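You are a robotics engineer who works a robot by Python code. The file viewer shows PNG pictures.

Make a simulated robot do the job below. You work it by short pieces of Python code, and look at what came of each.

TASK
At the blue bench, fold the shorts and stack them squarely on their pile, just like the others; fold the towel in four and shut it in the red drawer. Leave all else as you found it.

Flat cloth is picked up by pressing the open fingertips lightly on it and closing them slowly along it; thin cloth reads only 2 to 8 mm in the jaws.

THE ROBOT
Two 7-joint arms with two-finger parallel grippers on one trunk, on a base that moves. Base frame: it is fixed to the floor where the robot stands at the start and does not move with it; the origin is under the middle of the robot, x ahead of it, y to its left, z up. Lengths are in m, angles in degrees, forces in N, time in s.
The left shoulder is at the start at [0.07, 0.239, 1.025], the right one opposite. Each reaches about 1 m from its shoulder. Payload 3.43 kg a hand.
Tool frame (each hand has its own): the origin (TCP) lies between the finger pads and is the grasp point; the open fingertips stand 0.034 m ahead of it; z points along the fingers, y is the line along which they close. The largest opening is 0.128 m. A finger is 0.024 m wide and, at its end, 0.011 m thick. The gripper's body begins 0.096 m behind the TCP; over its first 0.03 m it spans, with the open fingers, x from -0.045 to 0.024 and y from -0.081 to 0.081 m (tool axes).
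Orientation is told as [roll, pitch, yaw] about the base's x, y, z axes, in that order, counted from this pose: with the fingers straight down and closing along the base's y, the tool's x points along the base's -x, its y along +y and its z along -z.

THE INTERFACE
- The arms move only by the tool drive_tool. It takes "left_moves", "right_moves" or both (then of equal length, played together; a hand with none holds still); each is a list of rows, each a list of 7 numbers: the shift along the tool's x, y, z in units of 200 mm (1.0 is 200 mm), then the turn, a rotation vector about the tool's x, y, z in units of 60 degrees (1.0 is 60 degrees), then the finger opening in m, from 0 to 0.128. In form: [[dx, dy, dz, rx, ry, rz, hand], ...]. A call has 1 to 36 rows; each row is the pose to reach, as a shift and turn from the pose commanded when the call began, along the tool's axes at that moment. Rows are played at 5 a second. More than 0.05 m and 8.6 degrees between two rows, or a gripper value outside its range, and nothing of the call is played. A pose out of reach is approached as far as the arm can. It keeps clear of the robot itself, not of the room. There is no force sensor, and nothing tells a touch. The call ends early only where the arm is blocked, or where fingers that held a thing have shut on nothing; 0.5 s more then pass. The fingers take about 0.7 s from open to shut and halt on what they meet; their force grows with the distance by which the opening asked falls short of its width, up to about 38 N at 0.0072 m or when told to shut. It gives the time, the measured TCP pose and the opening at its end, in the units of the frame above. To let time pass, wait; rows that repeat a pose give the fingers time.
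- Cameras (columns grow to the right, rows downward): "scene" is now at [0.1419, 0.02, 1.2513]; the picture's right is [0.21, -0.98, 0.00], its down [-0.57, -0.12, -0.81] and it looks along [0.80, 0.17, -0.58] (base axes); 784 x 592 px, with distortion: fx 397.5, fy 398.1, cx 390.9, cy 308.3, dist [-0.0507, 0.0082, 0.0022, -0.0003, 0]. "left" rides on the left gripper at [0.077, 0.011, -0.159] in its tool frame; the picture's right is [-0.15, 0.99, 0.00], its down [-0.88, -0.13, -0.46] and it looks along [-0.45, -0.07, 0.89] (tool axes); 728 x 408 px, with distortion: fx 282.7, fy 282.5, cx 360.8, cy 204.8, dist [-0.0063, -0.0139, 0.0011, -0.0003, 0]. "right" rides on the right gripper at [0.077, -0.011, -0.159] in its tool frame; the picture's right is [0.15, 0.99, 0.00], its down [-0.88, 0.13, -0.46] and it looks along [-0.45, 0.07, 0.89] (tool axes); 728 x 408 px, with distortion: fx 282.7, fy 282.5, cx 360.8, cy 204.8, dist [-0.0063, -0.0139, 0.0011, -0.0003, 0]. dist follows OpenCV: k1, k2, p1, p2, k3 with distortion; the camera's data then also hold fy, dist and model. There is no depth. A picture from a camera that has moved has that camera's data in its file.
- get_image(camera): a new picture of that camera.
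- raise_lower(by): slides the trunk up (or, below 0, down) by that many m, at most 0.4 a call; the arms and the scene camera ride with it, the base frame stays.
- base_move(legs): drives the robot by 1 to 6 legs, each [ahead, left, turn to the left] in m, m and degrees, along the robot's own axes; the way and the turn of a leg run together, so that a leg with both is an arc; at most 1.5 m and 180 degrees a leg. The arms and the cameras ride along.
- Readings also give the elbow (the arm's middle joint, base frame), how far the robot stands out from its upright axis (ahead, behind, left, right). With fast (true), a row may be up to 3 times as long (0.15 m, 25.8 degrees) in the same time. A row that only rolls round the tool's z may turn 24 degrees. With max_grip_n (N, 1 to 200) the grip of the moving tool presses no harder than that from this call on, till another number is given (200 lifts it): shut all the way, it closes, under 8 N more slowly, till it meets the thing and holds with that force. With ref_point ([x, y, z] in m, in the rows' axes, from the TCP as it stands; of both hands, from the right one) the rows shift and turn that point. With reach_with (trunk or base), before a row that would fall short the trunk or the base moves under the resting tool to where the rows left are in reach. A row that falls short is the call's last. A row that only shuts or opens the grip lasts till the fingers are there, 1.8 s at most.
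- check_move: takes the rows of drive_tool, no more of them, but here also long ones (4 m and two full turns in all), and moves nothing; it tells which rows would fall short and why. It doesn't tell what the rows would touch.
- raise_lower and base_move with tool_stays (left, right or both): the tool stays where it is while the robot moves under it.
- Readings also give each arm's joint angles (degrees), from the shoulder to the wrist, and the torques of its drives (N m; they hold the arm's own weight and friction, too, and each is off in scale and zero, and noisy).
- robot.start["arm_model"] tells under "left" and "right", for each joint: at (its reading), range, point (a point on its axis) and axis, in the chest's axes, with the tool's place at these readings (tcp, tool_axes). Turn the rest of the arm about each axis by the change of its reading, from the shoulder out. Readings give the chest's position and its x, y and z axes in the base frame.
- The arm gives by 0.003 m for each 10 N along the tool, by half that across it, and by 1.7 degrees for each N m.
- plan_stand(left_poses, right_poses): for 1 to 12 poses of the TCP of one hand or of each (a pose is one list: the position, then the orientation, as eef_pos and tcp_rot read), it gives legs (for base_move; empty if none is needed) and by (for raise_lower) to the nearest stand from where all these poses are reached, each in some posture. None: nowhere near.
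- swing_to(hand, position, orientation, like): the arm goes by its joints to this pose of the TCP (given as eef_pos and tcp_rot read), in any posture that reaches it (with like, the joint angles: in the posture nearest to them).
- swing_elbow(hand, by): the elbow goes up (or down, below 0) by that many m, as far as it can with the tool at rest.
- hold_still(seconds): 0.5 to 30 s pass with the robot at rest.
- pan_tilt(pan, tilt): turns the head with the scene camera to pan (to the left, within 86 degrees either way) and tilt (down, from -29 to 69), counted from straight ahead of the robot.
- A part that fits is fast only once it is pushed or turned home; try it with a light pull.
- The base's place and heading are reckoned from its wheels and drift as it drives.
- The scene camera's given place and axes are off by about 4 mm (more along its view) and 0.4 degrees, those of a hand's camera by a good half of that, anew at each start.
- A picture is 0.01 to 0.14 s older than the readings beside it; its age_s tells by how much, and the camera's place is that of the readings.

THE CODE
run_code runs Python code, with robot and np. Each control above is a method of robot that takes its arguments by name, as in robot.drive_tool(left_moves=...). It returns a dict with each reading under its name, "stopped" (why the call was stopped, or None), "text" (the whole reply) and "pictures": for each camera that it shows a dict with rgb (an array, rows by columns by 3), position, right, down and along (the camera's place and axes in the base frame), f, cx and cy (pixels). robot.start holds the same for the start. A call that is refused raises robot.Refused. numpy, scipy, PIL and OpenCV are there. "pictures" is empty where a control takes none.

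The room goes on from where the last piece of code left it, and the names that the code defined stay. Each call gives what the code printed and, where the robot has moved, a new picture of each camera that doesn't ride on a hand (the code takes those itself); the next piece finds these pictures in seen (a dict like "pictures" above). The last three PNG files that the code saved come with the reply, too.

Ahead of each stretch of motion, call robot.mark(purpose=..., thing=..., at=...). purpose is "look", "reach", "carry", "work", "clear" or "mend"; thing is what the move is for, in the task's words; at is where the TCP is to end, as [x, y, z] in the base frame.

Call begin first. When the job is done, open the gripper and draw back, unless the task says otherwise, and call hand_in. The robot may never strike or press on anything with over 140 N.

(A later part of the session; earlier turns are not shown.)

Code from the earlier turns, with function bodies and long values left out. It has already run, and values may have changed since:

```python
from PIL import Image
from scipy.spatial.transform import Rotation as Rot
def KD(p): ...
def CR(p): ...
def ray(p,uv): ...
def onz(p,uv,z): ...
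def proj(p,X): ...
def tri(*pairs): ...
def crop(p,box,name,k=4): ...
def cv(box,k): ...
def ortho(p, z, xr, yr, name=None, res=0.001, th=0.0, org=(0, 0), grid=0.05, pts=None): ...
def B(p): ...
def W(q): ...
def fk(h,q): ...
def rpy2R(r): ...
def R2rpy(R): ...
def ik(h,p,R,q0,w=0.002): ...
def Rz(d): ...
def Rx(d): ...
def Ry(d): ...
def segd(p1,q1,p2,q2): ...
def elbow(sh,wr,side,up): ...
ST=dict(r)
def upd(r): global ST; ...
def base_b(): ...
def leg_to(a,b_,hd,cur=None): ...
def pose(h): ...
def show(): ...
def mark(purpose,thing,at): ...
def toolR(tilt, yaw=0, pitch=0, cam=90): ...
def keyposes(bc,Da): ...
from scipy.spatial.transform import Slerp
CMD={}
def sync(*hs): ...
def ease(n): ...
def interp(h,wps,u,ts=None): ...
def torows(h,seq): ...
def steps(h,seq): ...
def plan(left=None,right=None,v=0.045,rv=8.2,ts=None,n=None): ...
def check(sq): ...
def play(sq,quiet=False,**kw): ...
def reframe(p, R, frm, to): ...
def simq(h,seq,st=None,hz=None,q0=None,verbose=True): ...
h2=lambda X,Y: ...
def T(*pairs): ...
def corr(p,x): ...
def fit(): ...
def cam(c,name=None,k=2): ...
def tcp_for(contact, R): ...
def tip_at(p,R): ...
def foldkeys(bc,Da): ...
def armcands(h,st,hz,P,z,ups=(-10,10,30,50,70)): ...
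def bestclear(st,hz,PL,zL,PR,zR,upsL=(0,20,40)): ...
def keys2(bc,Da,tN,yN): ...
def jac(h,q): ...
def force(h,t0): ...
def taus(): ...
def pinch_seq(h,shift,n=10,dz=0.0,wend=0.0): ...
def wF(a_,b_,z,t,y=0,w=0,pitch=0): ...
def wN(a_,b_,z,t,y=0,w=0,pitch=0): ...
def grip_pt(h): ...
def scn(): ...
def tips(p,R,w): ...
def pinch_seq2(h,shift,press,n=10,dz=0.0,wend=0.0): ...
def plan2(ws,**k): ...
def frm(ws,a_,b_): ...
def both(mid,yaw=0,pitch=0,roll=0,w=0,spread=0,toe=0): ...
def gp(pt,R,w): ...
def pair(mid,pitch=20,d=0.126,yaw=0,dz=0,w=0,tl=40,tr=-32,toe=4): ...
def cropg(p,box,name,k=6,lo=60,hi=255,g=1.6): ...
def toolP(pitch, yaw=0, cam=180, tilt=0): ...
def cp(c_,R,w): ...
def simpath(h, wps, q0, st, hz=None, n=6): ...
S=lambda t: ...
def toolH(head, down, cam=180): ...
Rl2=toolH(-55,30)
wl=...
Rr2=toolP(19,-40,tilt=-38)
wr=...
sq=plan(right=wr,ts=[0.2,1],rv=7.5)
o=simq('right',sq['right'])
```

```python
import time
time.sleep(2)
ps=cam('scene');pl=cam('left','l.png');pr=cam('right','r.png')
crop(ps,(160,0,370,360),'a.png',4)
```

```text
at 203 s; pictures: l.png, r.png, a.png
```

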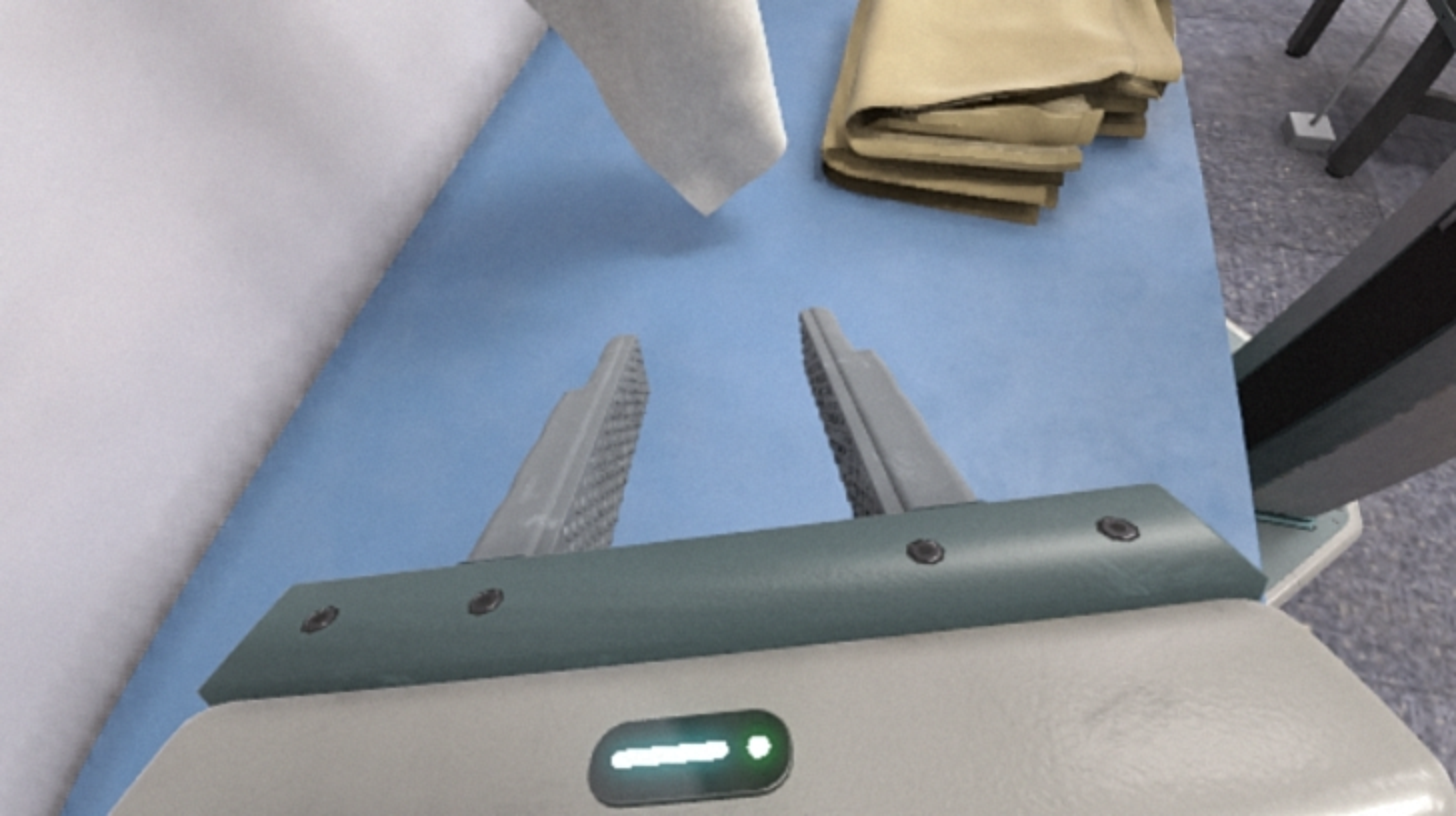

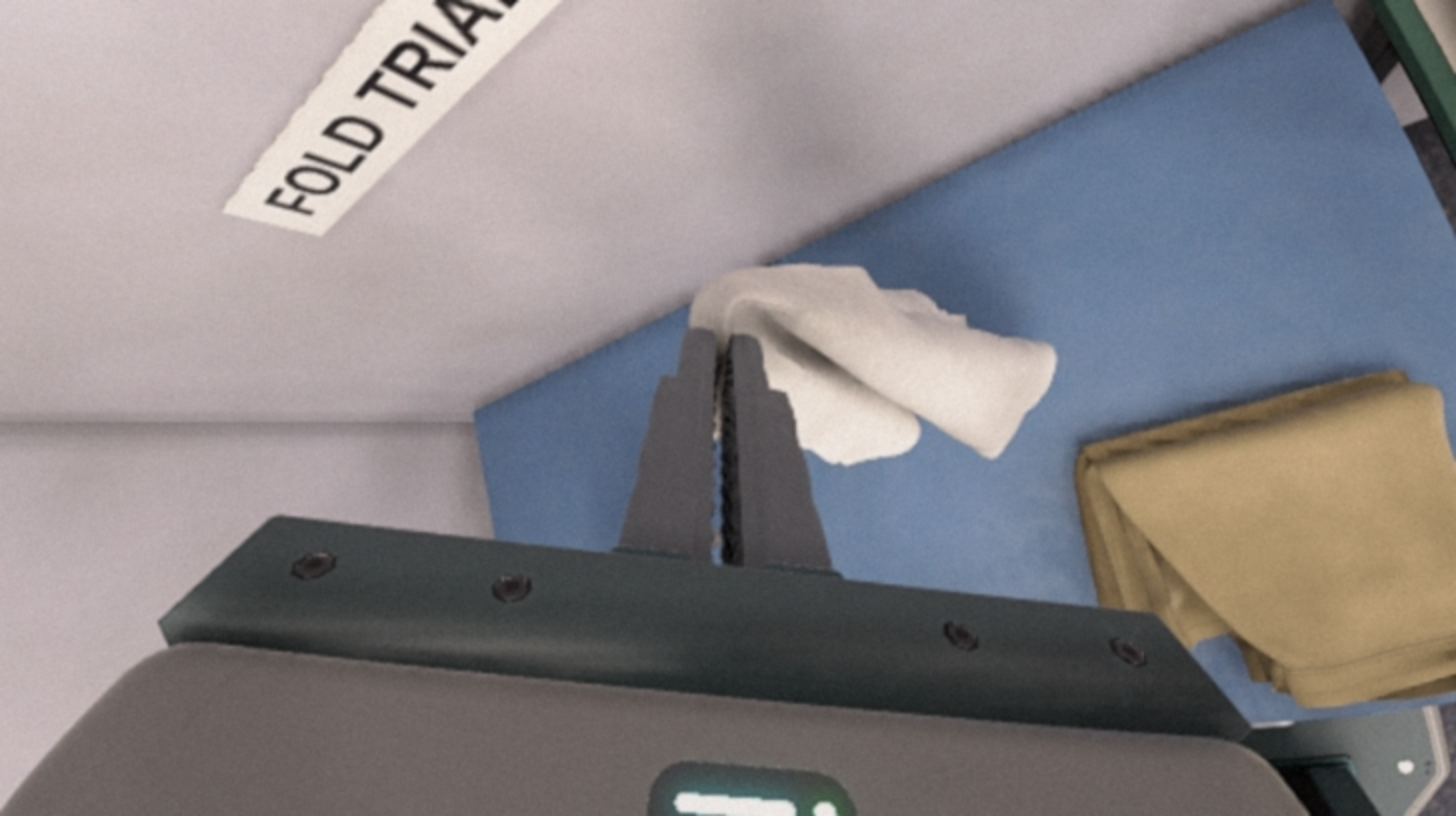

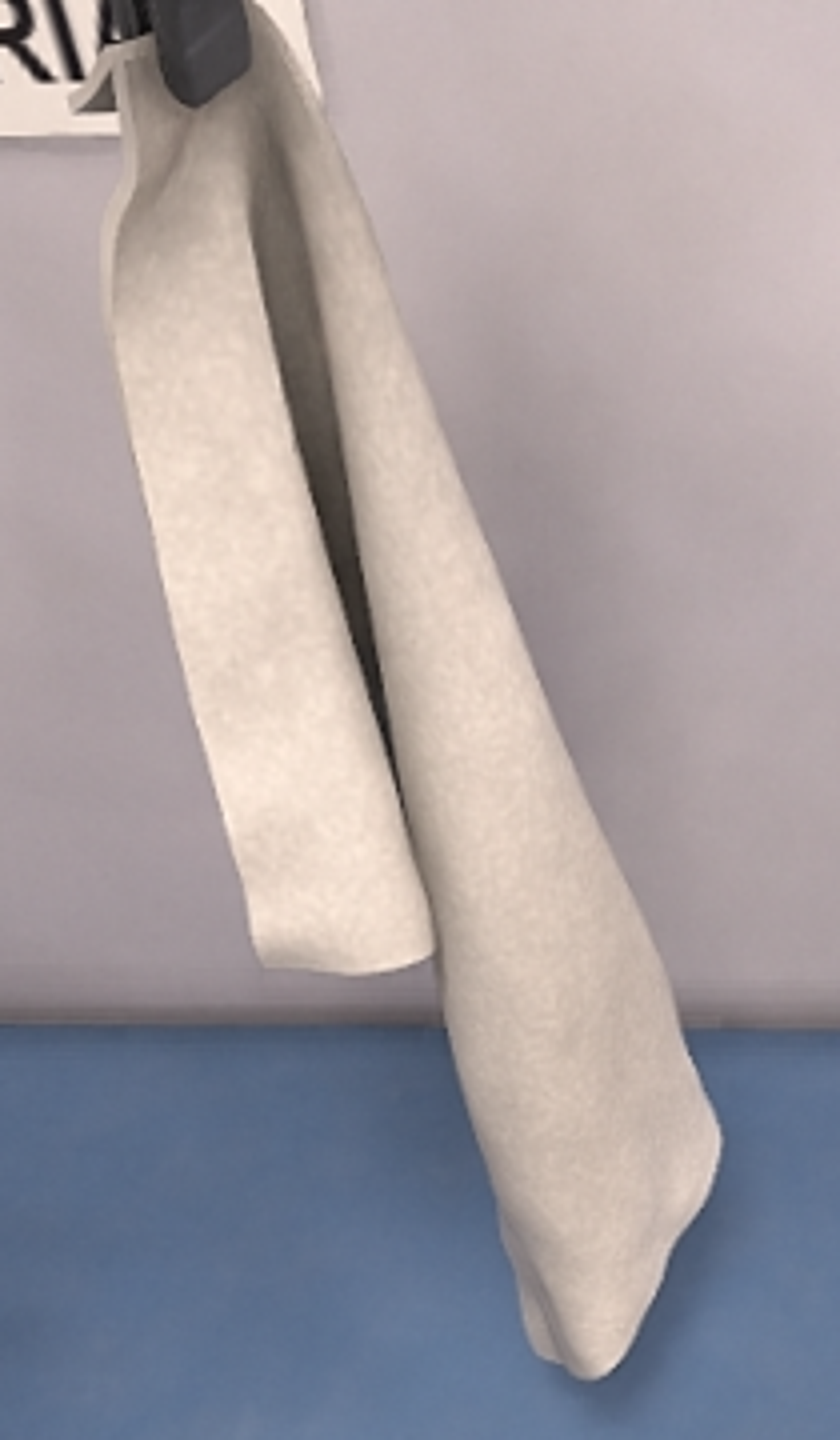

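```python
S_=cv((160,0),4)
print('c3',T((ps,S_(260,965)),(pr,h2(843,465))))
print('c3 fold',T((ps,S_(435,945)),(pr,h2(920,430))))
print('c2',T((ps,S_(545,1358)),(pl,h2(708,215))))
print('E',T((ps,S_(595,1380)),(pr,h2(992,458)),(pl,h2(787,150))))
print('A',T((ps,S_(720,1150)),(pr,h2(1055,350))))
for uv in [(965,317),(920,292),(880,288),(865,268)]:
    print(uv,[B(onz(pr,h2(*uv),z)).round(3) for z in (0.96,1.05,1.2)])
print(grip_pt('right'))
crop(pr,(330,110,550,250),'c.png',6)
```

```text
c3 (array([0.9965, 0.2536, 1.1144]), [0.0087, 0.0087])
c3 fold (array([1.0066, 0.1852, 1.1158]), [0.0075, 0.0075])
c2 (array([1.0269, 0.1844, 0.8321]), [0.0028, 0.0028])
E (array([0.9681, 0.1594, 0.8835]), [0.0171, 0.0169, 0.002])
A (array([1.0513, 0.0835, 0.9607]), [0.0002, 0.0002])
(965, 317) [array([1.112, 0.149, 0.96 ]), array([1.092, 0.141, 1.05 ]), array([1.06 , 0.127, 1.2  ])]
(920, 292) [array([1.154, 0.182, 0.96 ]), array([1.129, 0.169, 1.05 ]), array([1.086, 0.148, 1.2  ])]
(880, 288) [array([1.176, 0.22 , 0.96 ]), array([1.147, 0.202, 1.05 ]), array([1.1  , 0.171, 1.2  ])]
(865, 268) [array([1.204, 0.229, 0.96 ]), array([1.172, 0.21 , 1.05 ]), array([1.117, 0.177, 1.2  ])]
[1.0304 0.1898 1.4101]
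at 203 s; pictures: c.png
```

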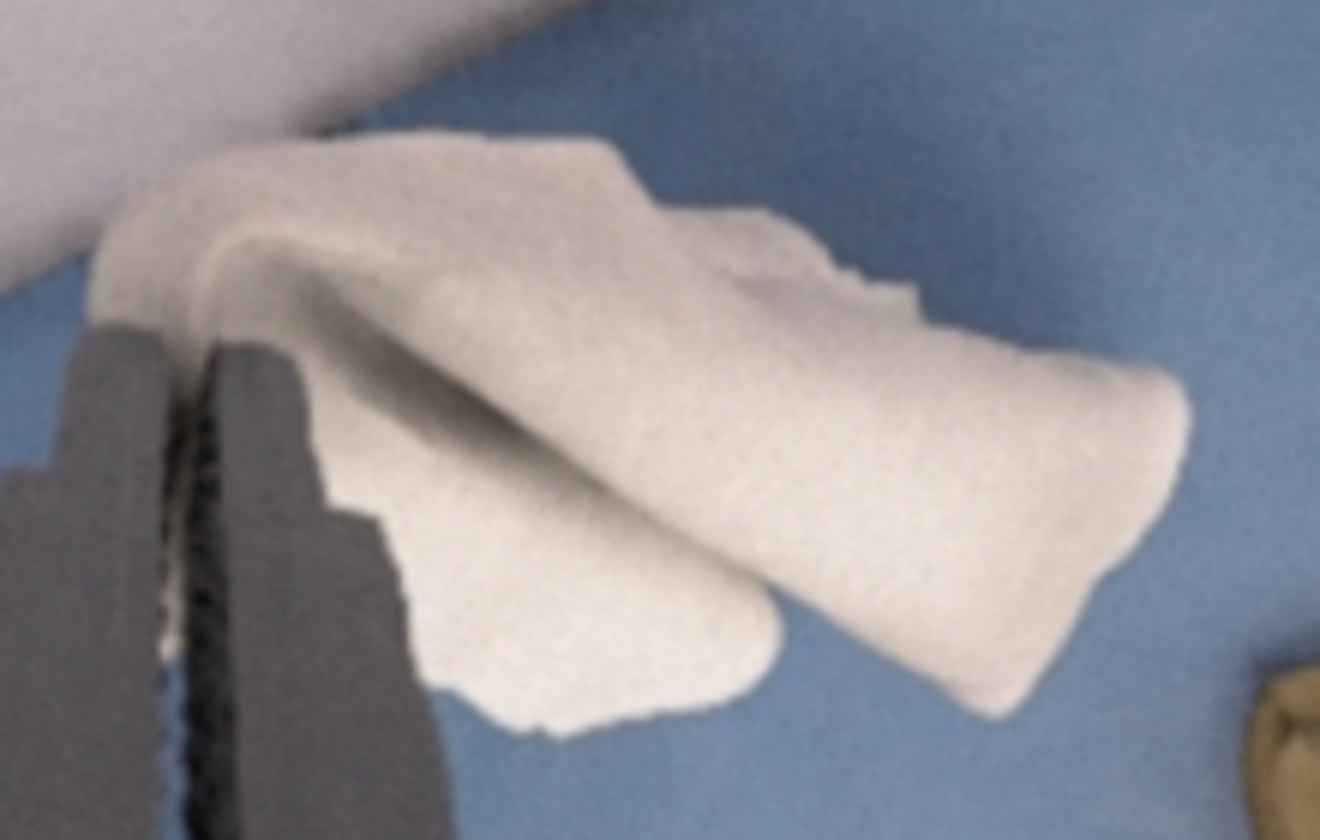

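```python
Rr3=toolP(22,45,tilt=-28)
print(Rr3[:,2],np.degrees(np.arctan2(-Rr3[1,2],-Rr3[0,2])))
wr=[gp([0.96,0.21,1.415],Rr3,0)]
sq=plan(right=wr,rv=6.5)
o=simq('right',sq['right'])
mark('work','towel',wr[-1][0])
if max(x[1] for x in o)<0.002: play(sq)
```

```text
[-0.0981  0.5658 -0.8187] -80.16594132444796
2 [ 105.   -6.  -56.   76. -114.   96.  102.] 0.0 [ 0.85 -0.18  1.42]
5 [ 103.   -4.  -53.   76. -106.   93.   83.] 0.0 [ 0.86 -0.2   1.4 ]
8 [102.  -5. -49.  71. -98.  93.  63.] 0.0 [ 0.86 -0.19  1.4 ]
11 [102.  -7. -46.  63. -91.  97.  41.] 0.0 [ 0.85 -0.18  1.4 ]
14 [104. -10. -45.  54. -86. 101.  25.] 0.0 [ 0.85 -0.16  1.41]
15 [104. -11. -45.  53. -86. 102.  23.] 0.0 [ 0.85 -0.15  1.41]
t 207.4 stopped None base [ 0.3798 -0.0195  0.6   ] chest z 1.2851
left [0.9226 0.4411 1.0161] rpy [ -0.1  55.1 109.9] w 0.0577 elbow [0.524 0.64  1.235] 
   q [50.1, 81.0, -63.8, 91.5, 140.6, -58.6, 95.5] tau [13.5, 15.09, 10.38, 1.44, 0.75, 0.12, -0.04]
right [0.9628 0.1941 1.4386] rpy [ -27.8   21.9 -135.1] w 0.0039 elbow [ 0.85  -0.17   1.419] 
   q [105.6, -8.0, -48.8, 56.2, -81.0, 99.5, 24.9] tau [27.51, 6.29, 7.36, 3.45, 0.66, -1.23, -0.01]
err right [ 0.     -0.      0.0007]
at 208 s; pictures: scene
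```

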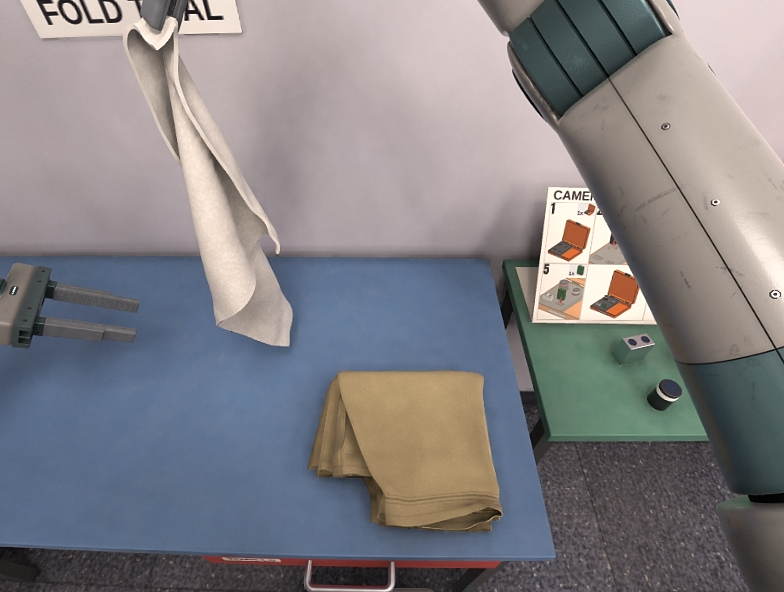

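```python
time.sleep(2)
ps=cam('scene');pl=cam('left','l.png');pr=cam('right','r.png')
crop(ps,(100,0,370,420),'a.png',3)
```

```text
at 212 s; pictures: l.png, r.png, a.png
```

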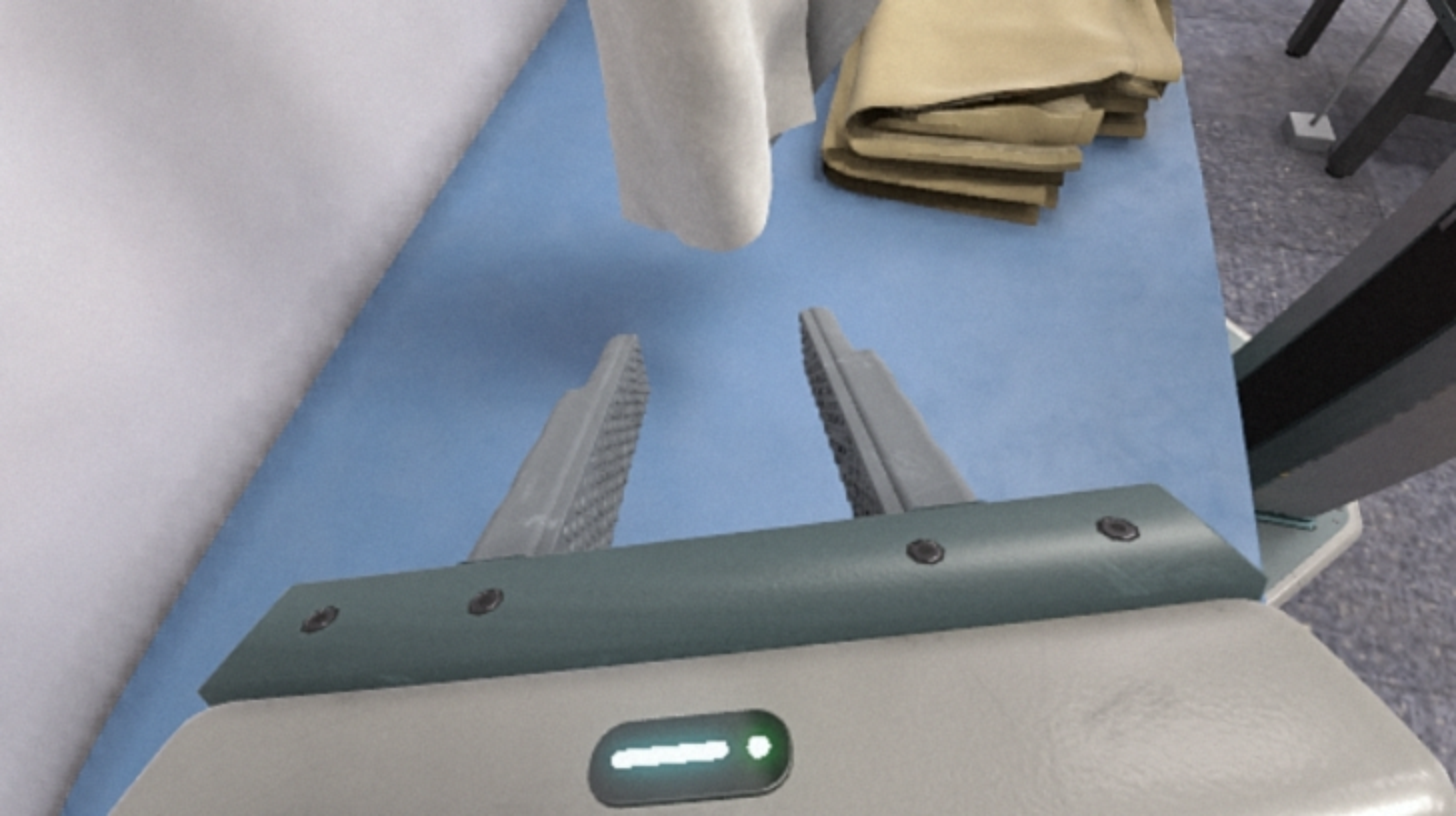

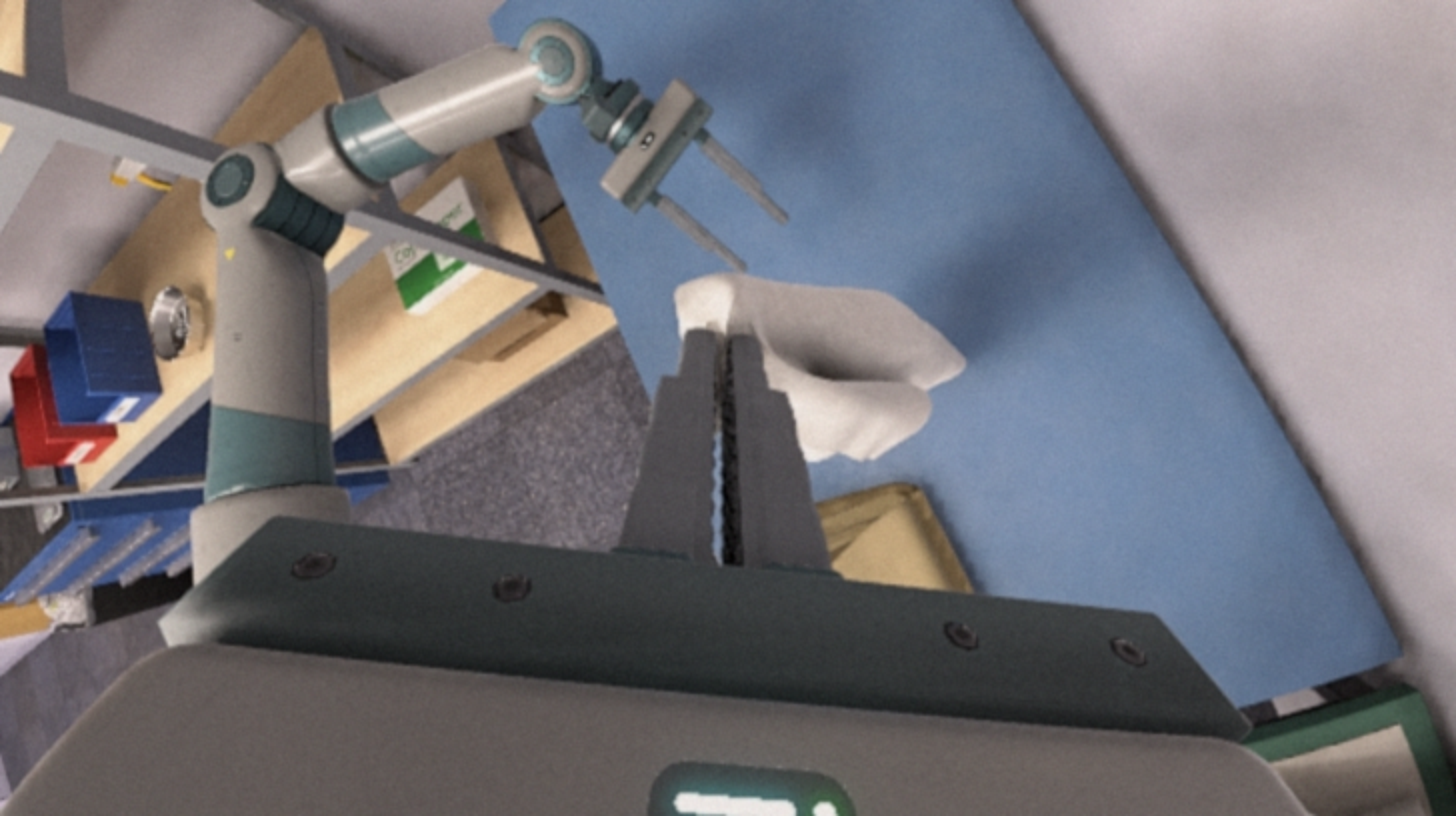

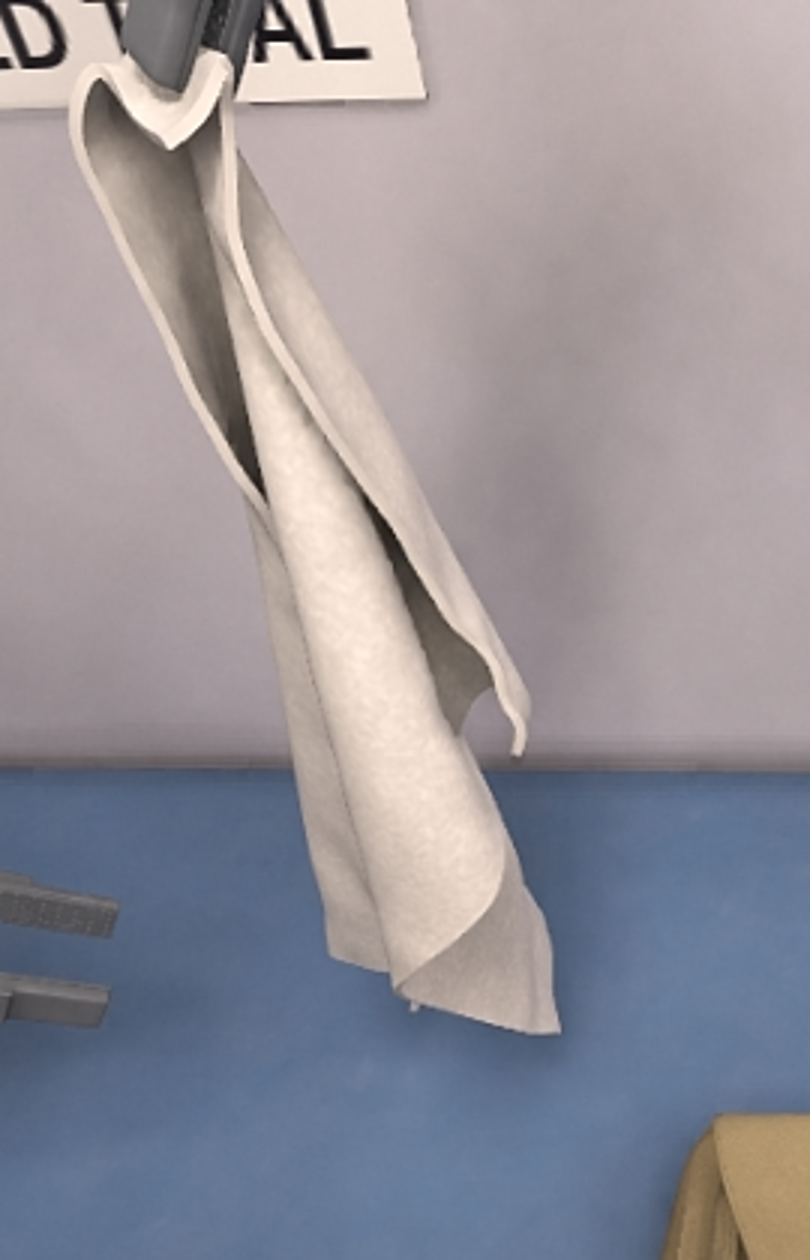

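```python
ims=[];PP=[]
for i in range(4):
    a_=cam('scene');b_=cam('left');PP.append((a_,b_))
    ims.append(np.vstack([np.array(Image.fromarray(a_['rgb']).crop((170,180,330,370)).resize((480,570),Image.BICUBIC)),np.array(Image.fromarray(b_['rgb']).crop((285,0,445,150)).resize((480,450),Image.BICUBIC))]))
    time.sleep(0.25)
Image.fromarray(np.hstack(ims)).save('a.png')
```

```text
at 213 s; pictures: a.png
```

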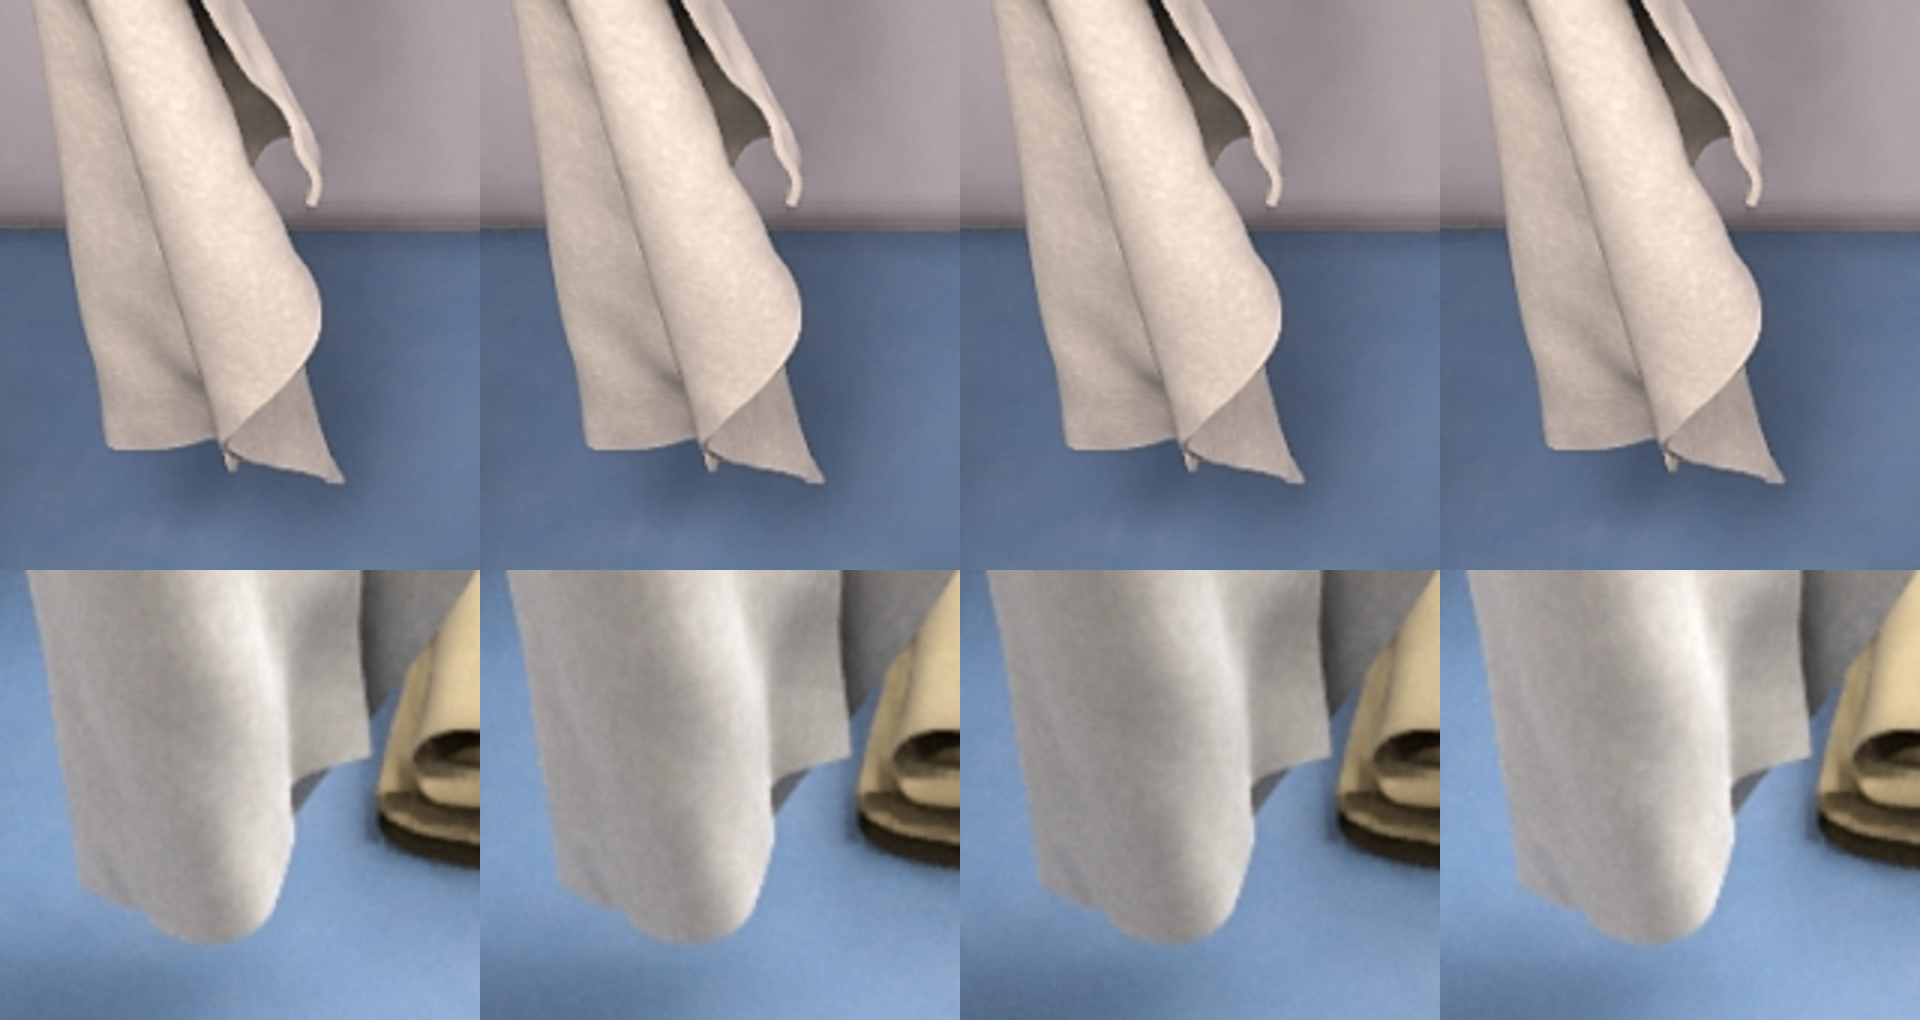

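```python
ps,pl=PP[-1];pr=cam('right')
S_=cv((170,180),3);L_=cv((285,-190),3)
print('c4',T((ps,S_(233,470)),(pl,L_(371,755))))
print('A',T((ps,S_(108,447)),(pl,L_(215,943))))
print('notch',T((ps,S_(216,438)),(pl,L_(292,783))))
print('c3',T((ps,S_(313,206)),(pr,h2(870,460))))
for z in (0.83,0.85,0.87):print('c2?',B(onz(ps,S_(343,483),z)).round(3),np.array(proj(pl,onz(ps,S_(343,483),z))).round(0))
for z in (0.95,0.97,1.0,1.03):print('curl',B(onz(ps,S_(227,447),z)).round(3),np.array(proj(pl,onz(ps,S_(227,447),z))).round(0))
for z in (1.0,1.03,1.06):print('D',B(onz(ps,S_(320,320),z)).round(3),np.array(proj(pl,onz(ps,S_(320,320),z))).round(0))
crop(pl,(285,0,465,150),'b.png',8)
crop(ps,(110,0,330,370),'a.png',4)
```

```text
c4 (array([0.9311, 0.2314, 0.959 ]), [0.0006, 0.0006])
A (array([0.9662, 0.3205, 0.9425]), [0.0056, 0.0056])
notch (array([0.9572, 0.2486, 0.9572]), [0.0014, 0.0014])
c3 (array([0.9536, 0.1534, 1.1347]), [0.0002, 0.0002])
c2? [1.021 0.21  0.83 ] [[354. 121.]]
c2? [1.006 0.203 0.85 ] [[363. 109.]]
c2? [0.99  0.196 0.87 ] [[372.  97.]]
curl [0.955 0.244 0.95 ] [[386.  74.]]
curl [0.938 0.234 0.97 ] [[402.  54.]]
curl [0.914 0.22  1.   ] [[429.  19.]]
curl [0.89  0.206 1.03 ] [[460. -22.]]
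D [1.012 0.189 1.   ] [[345.   1.]]
D [0.982 0.177 1.03 ] [[371. -36.]]
D [0.952 0.165 1.06 ] [[402. -79.]]
at 213 s; pictures: b.png, a.png
```

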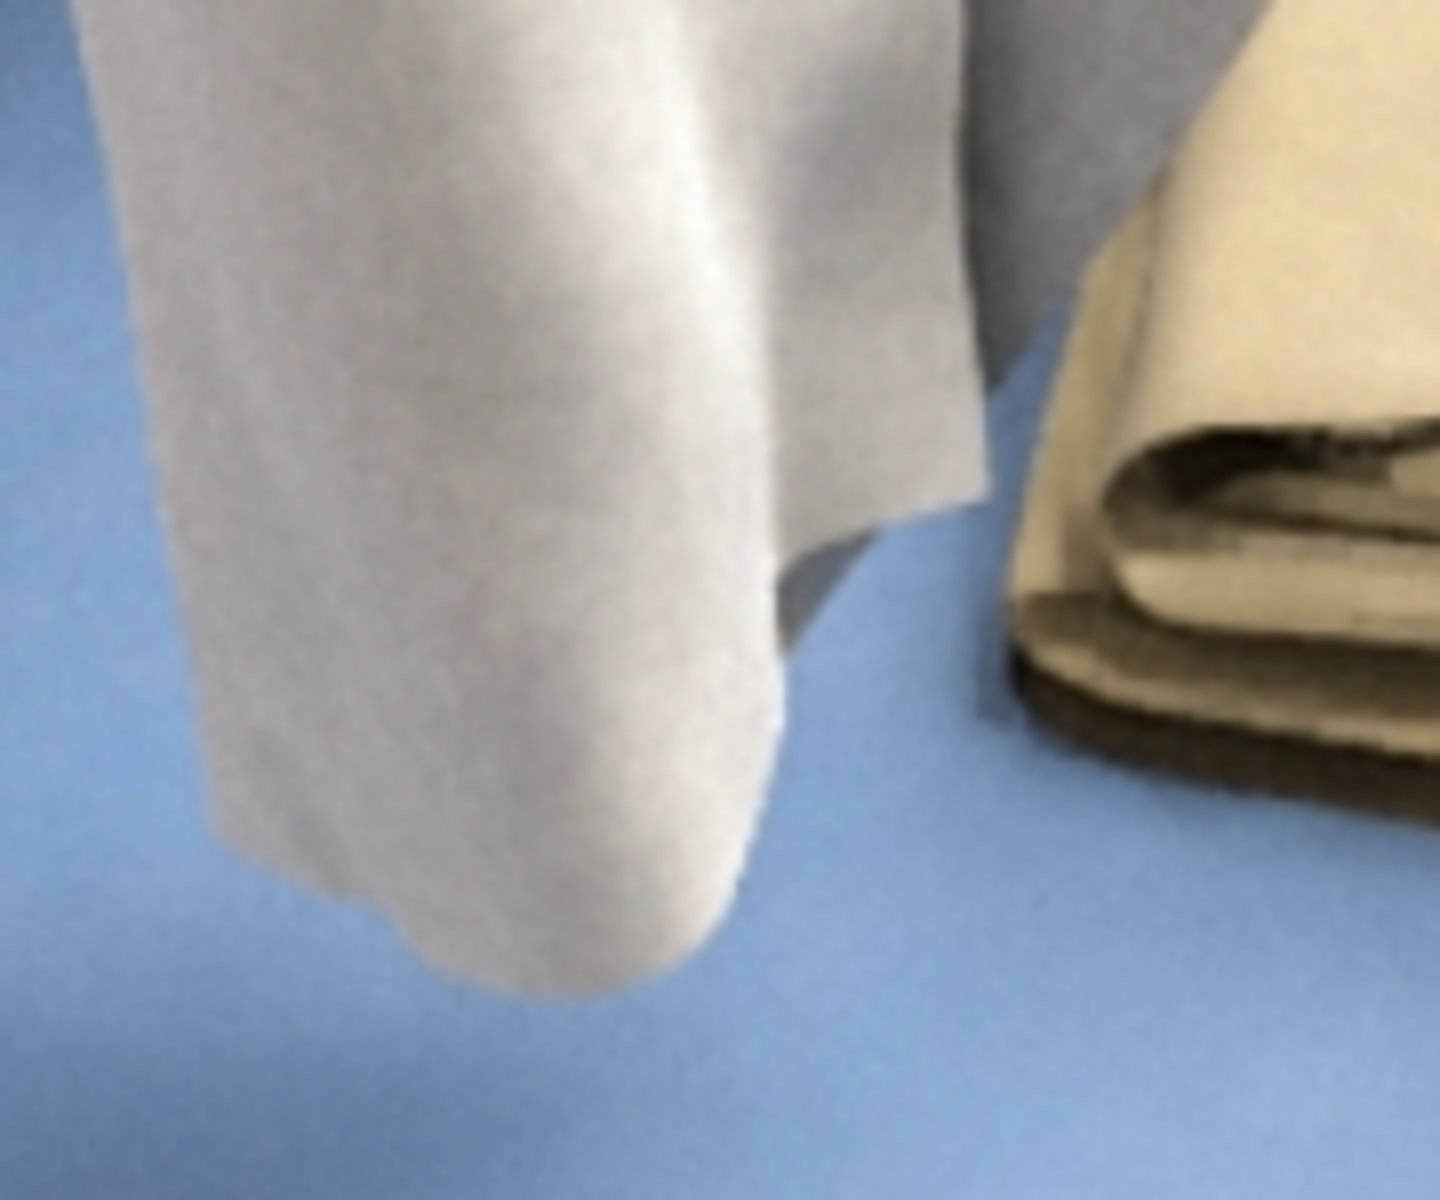

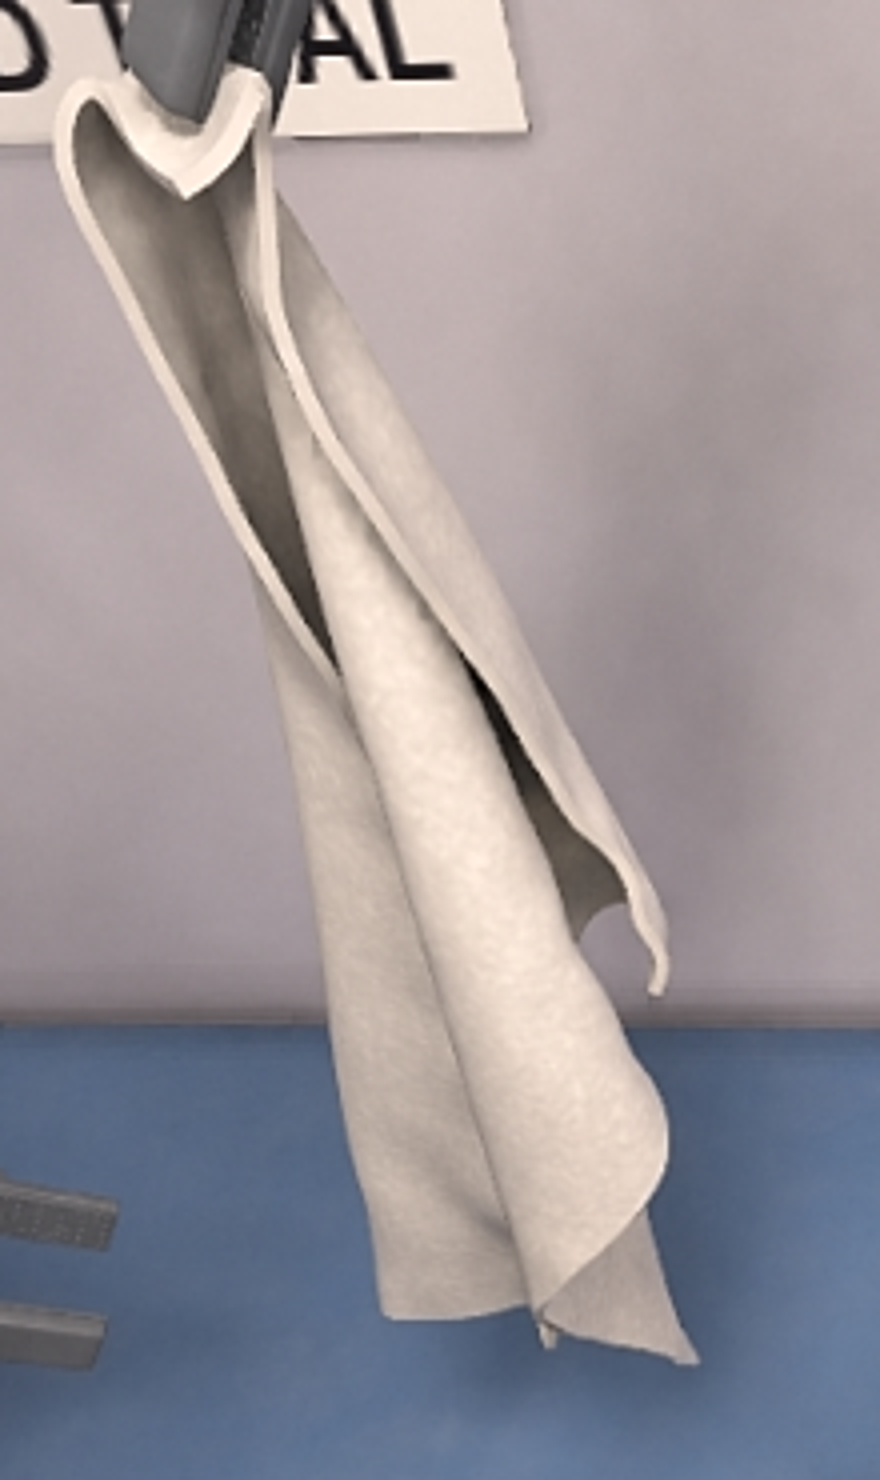

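```python
for yaw,le,pi,P in ((-40,24,-20,[1.03,0.17,1.39]),(-40,28,-20,[1.04,0.18,1.37]),(-45,24,-22,[1.05,0.17,1.37])):
    Rr4=toolP(le,yaw,tilt=pi)
    sq=plan(right=[gp(P,Rr4,0)],rv=6)
    o=simq('right',sq['right'],verbose=False);print(yaw,le,pi,len(o),o[-1][0].round(0),max(x[1] for x in o))
    check(sq)
for hd,dn,P in ((-60,25,[1.06,0.19,0.96]),(-55,30,[1.06,0.19,0.96]),(-50,25,[1.06,0.19,0.96]),(-45,20,[1.06,0.19,0.96])):
    q=simpath('left',[CMD['left'],gp(P,toolH(hd,dn),0)],ST['left_joint angles'],base_b(),n=10)
```

```text
-40 24 -20 18 [ 115.  -13.  -69.   59. -107.  105.  105.] 4.274476024762571e-06
18 rows: every row is in reach
-40 28 -20 18 [ 113.  -15.  -71.   59. -111.  104.  105.] 4.403001192082999e-06
18 rows: every row is in reach
-45 24 -22 19 [ 113.  -14.  -70.   58. -110.  104.  109.] 4.2795229888159335e-06
19 rows: every row is in reach
  left 1 [1.05 0.21 0.97] [ 55.  57. -72.  95. 125. -27. 117.] maxerr 0.0 elbow [0.66 0.57 1.15] max b 0.63
  left 1 [1.05 0.21 0.97] [ 61.  59. -80. 100. 106. -22. 142.] maxerr 0.0 elbow [0.66 0.57 1.17] max b 0.63
  left 1 [1.04 0.21 0.97] [ 66.  60. -92. 103. 107.  -8. 144.] maxerr 0.0001 elbow [0.66 0.58 1.19] max b 0.63
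  left 1 [1.04 0.21 0.97] [ 67.  60. -97. 105. 128.   5. 124.] maxerr 0.0 elbow [0.66 0.58 1.19] max b 0.64
at 213 s; pictures: scene
```

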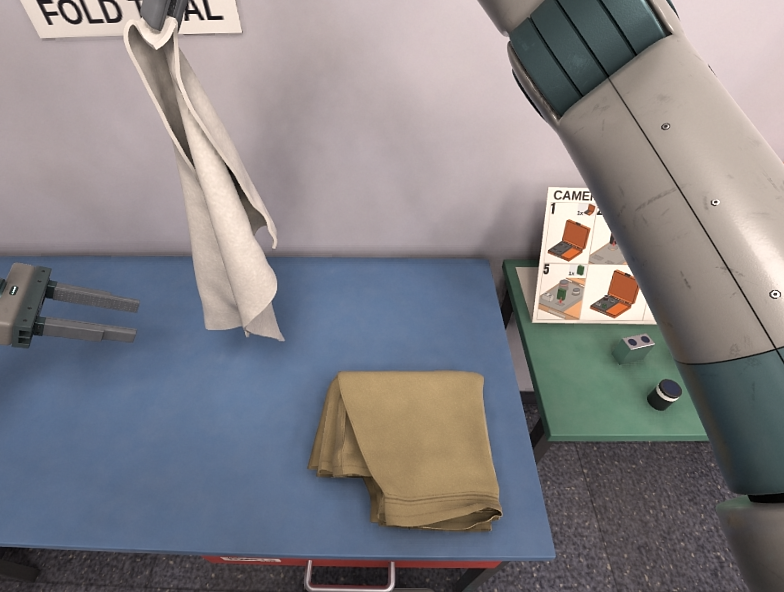

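```python
Rr4=toolP(26,-42,tilt=-20)
S=lambda t:Slerp([0,1],Rot.from_matrix([CMD['right'][1],Rr4]))(t).as_matrix()
wr=[gp([1.025,0.188,1.405],S(0.75),0),gp([1.05,0.18,1.372],Rr4,0)]
sq=plan(right=wr,ts=[0.75,1],rv=6)
o=simq('right',sq['right'],verbose=False);print(max(x[1] for x in o))
mark('work','towel',wr[-1][0])
if max(x[1] for x in o)<0.002: play(sq)
time.sleep(2)
```

```text
4.031080133662027e-06
t 217.7 stopped None base [ 0.3798 -0.0195  0.6   ] chest z 1.2844
left [0.9225 0.4412 1.0161] rpy [ -0.1  55.1 109.9] w 0.0577 elbow [0.524 0.64  1.234] 
   q [50.2, 81.0, -63.8, 91.5, 140.5, -58.6, 95.7] tau [14.17, 15.31, 11.04, 1.58, 0.72, 0.05, -0.01]
right [1.0354 0.1805 1.3959] rpy [-19.9  26.2 138.1] w 0.0039 elbow [ 0.807 -0.123  1.485] 
   q [118.4, -13.5, -78.9, 57.5, -100.6, 99.4, 107.4] tau [24.7, 9.58, 7.72, -1.07, -0.35, -0.57, 0.21]
err right [ 0.0004 -0.0001  0.0003]
at 218 s; pictures: scene
```

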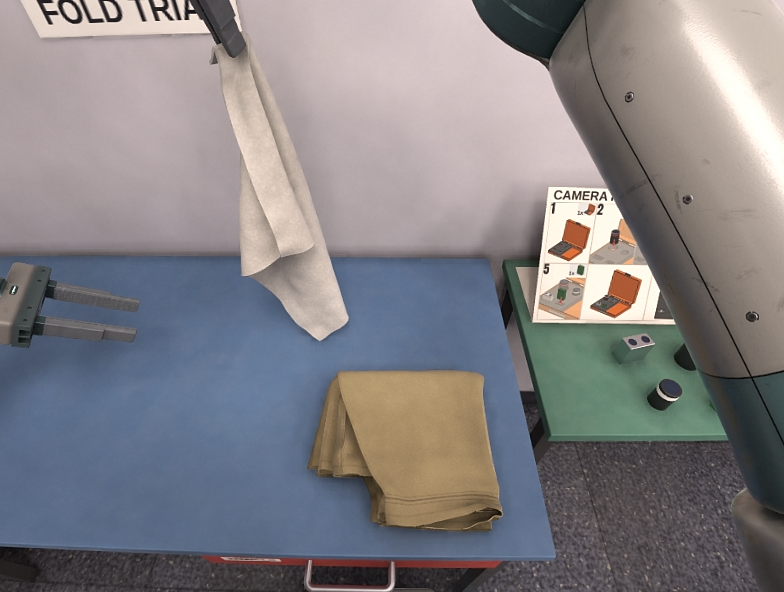

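```python
time.sleep(2)
ps=cam('scene');pl=cam('left','l.png');pr=cam('right','r.png')
crop(ps,(160,0,390,370),'a.png',4)
```

```text
at 219 s; pictures: l.png, r.png, a.png
```

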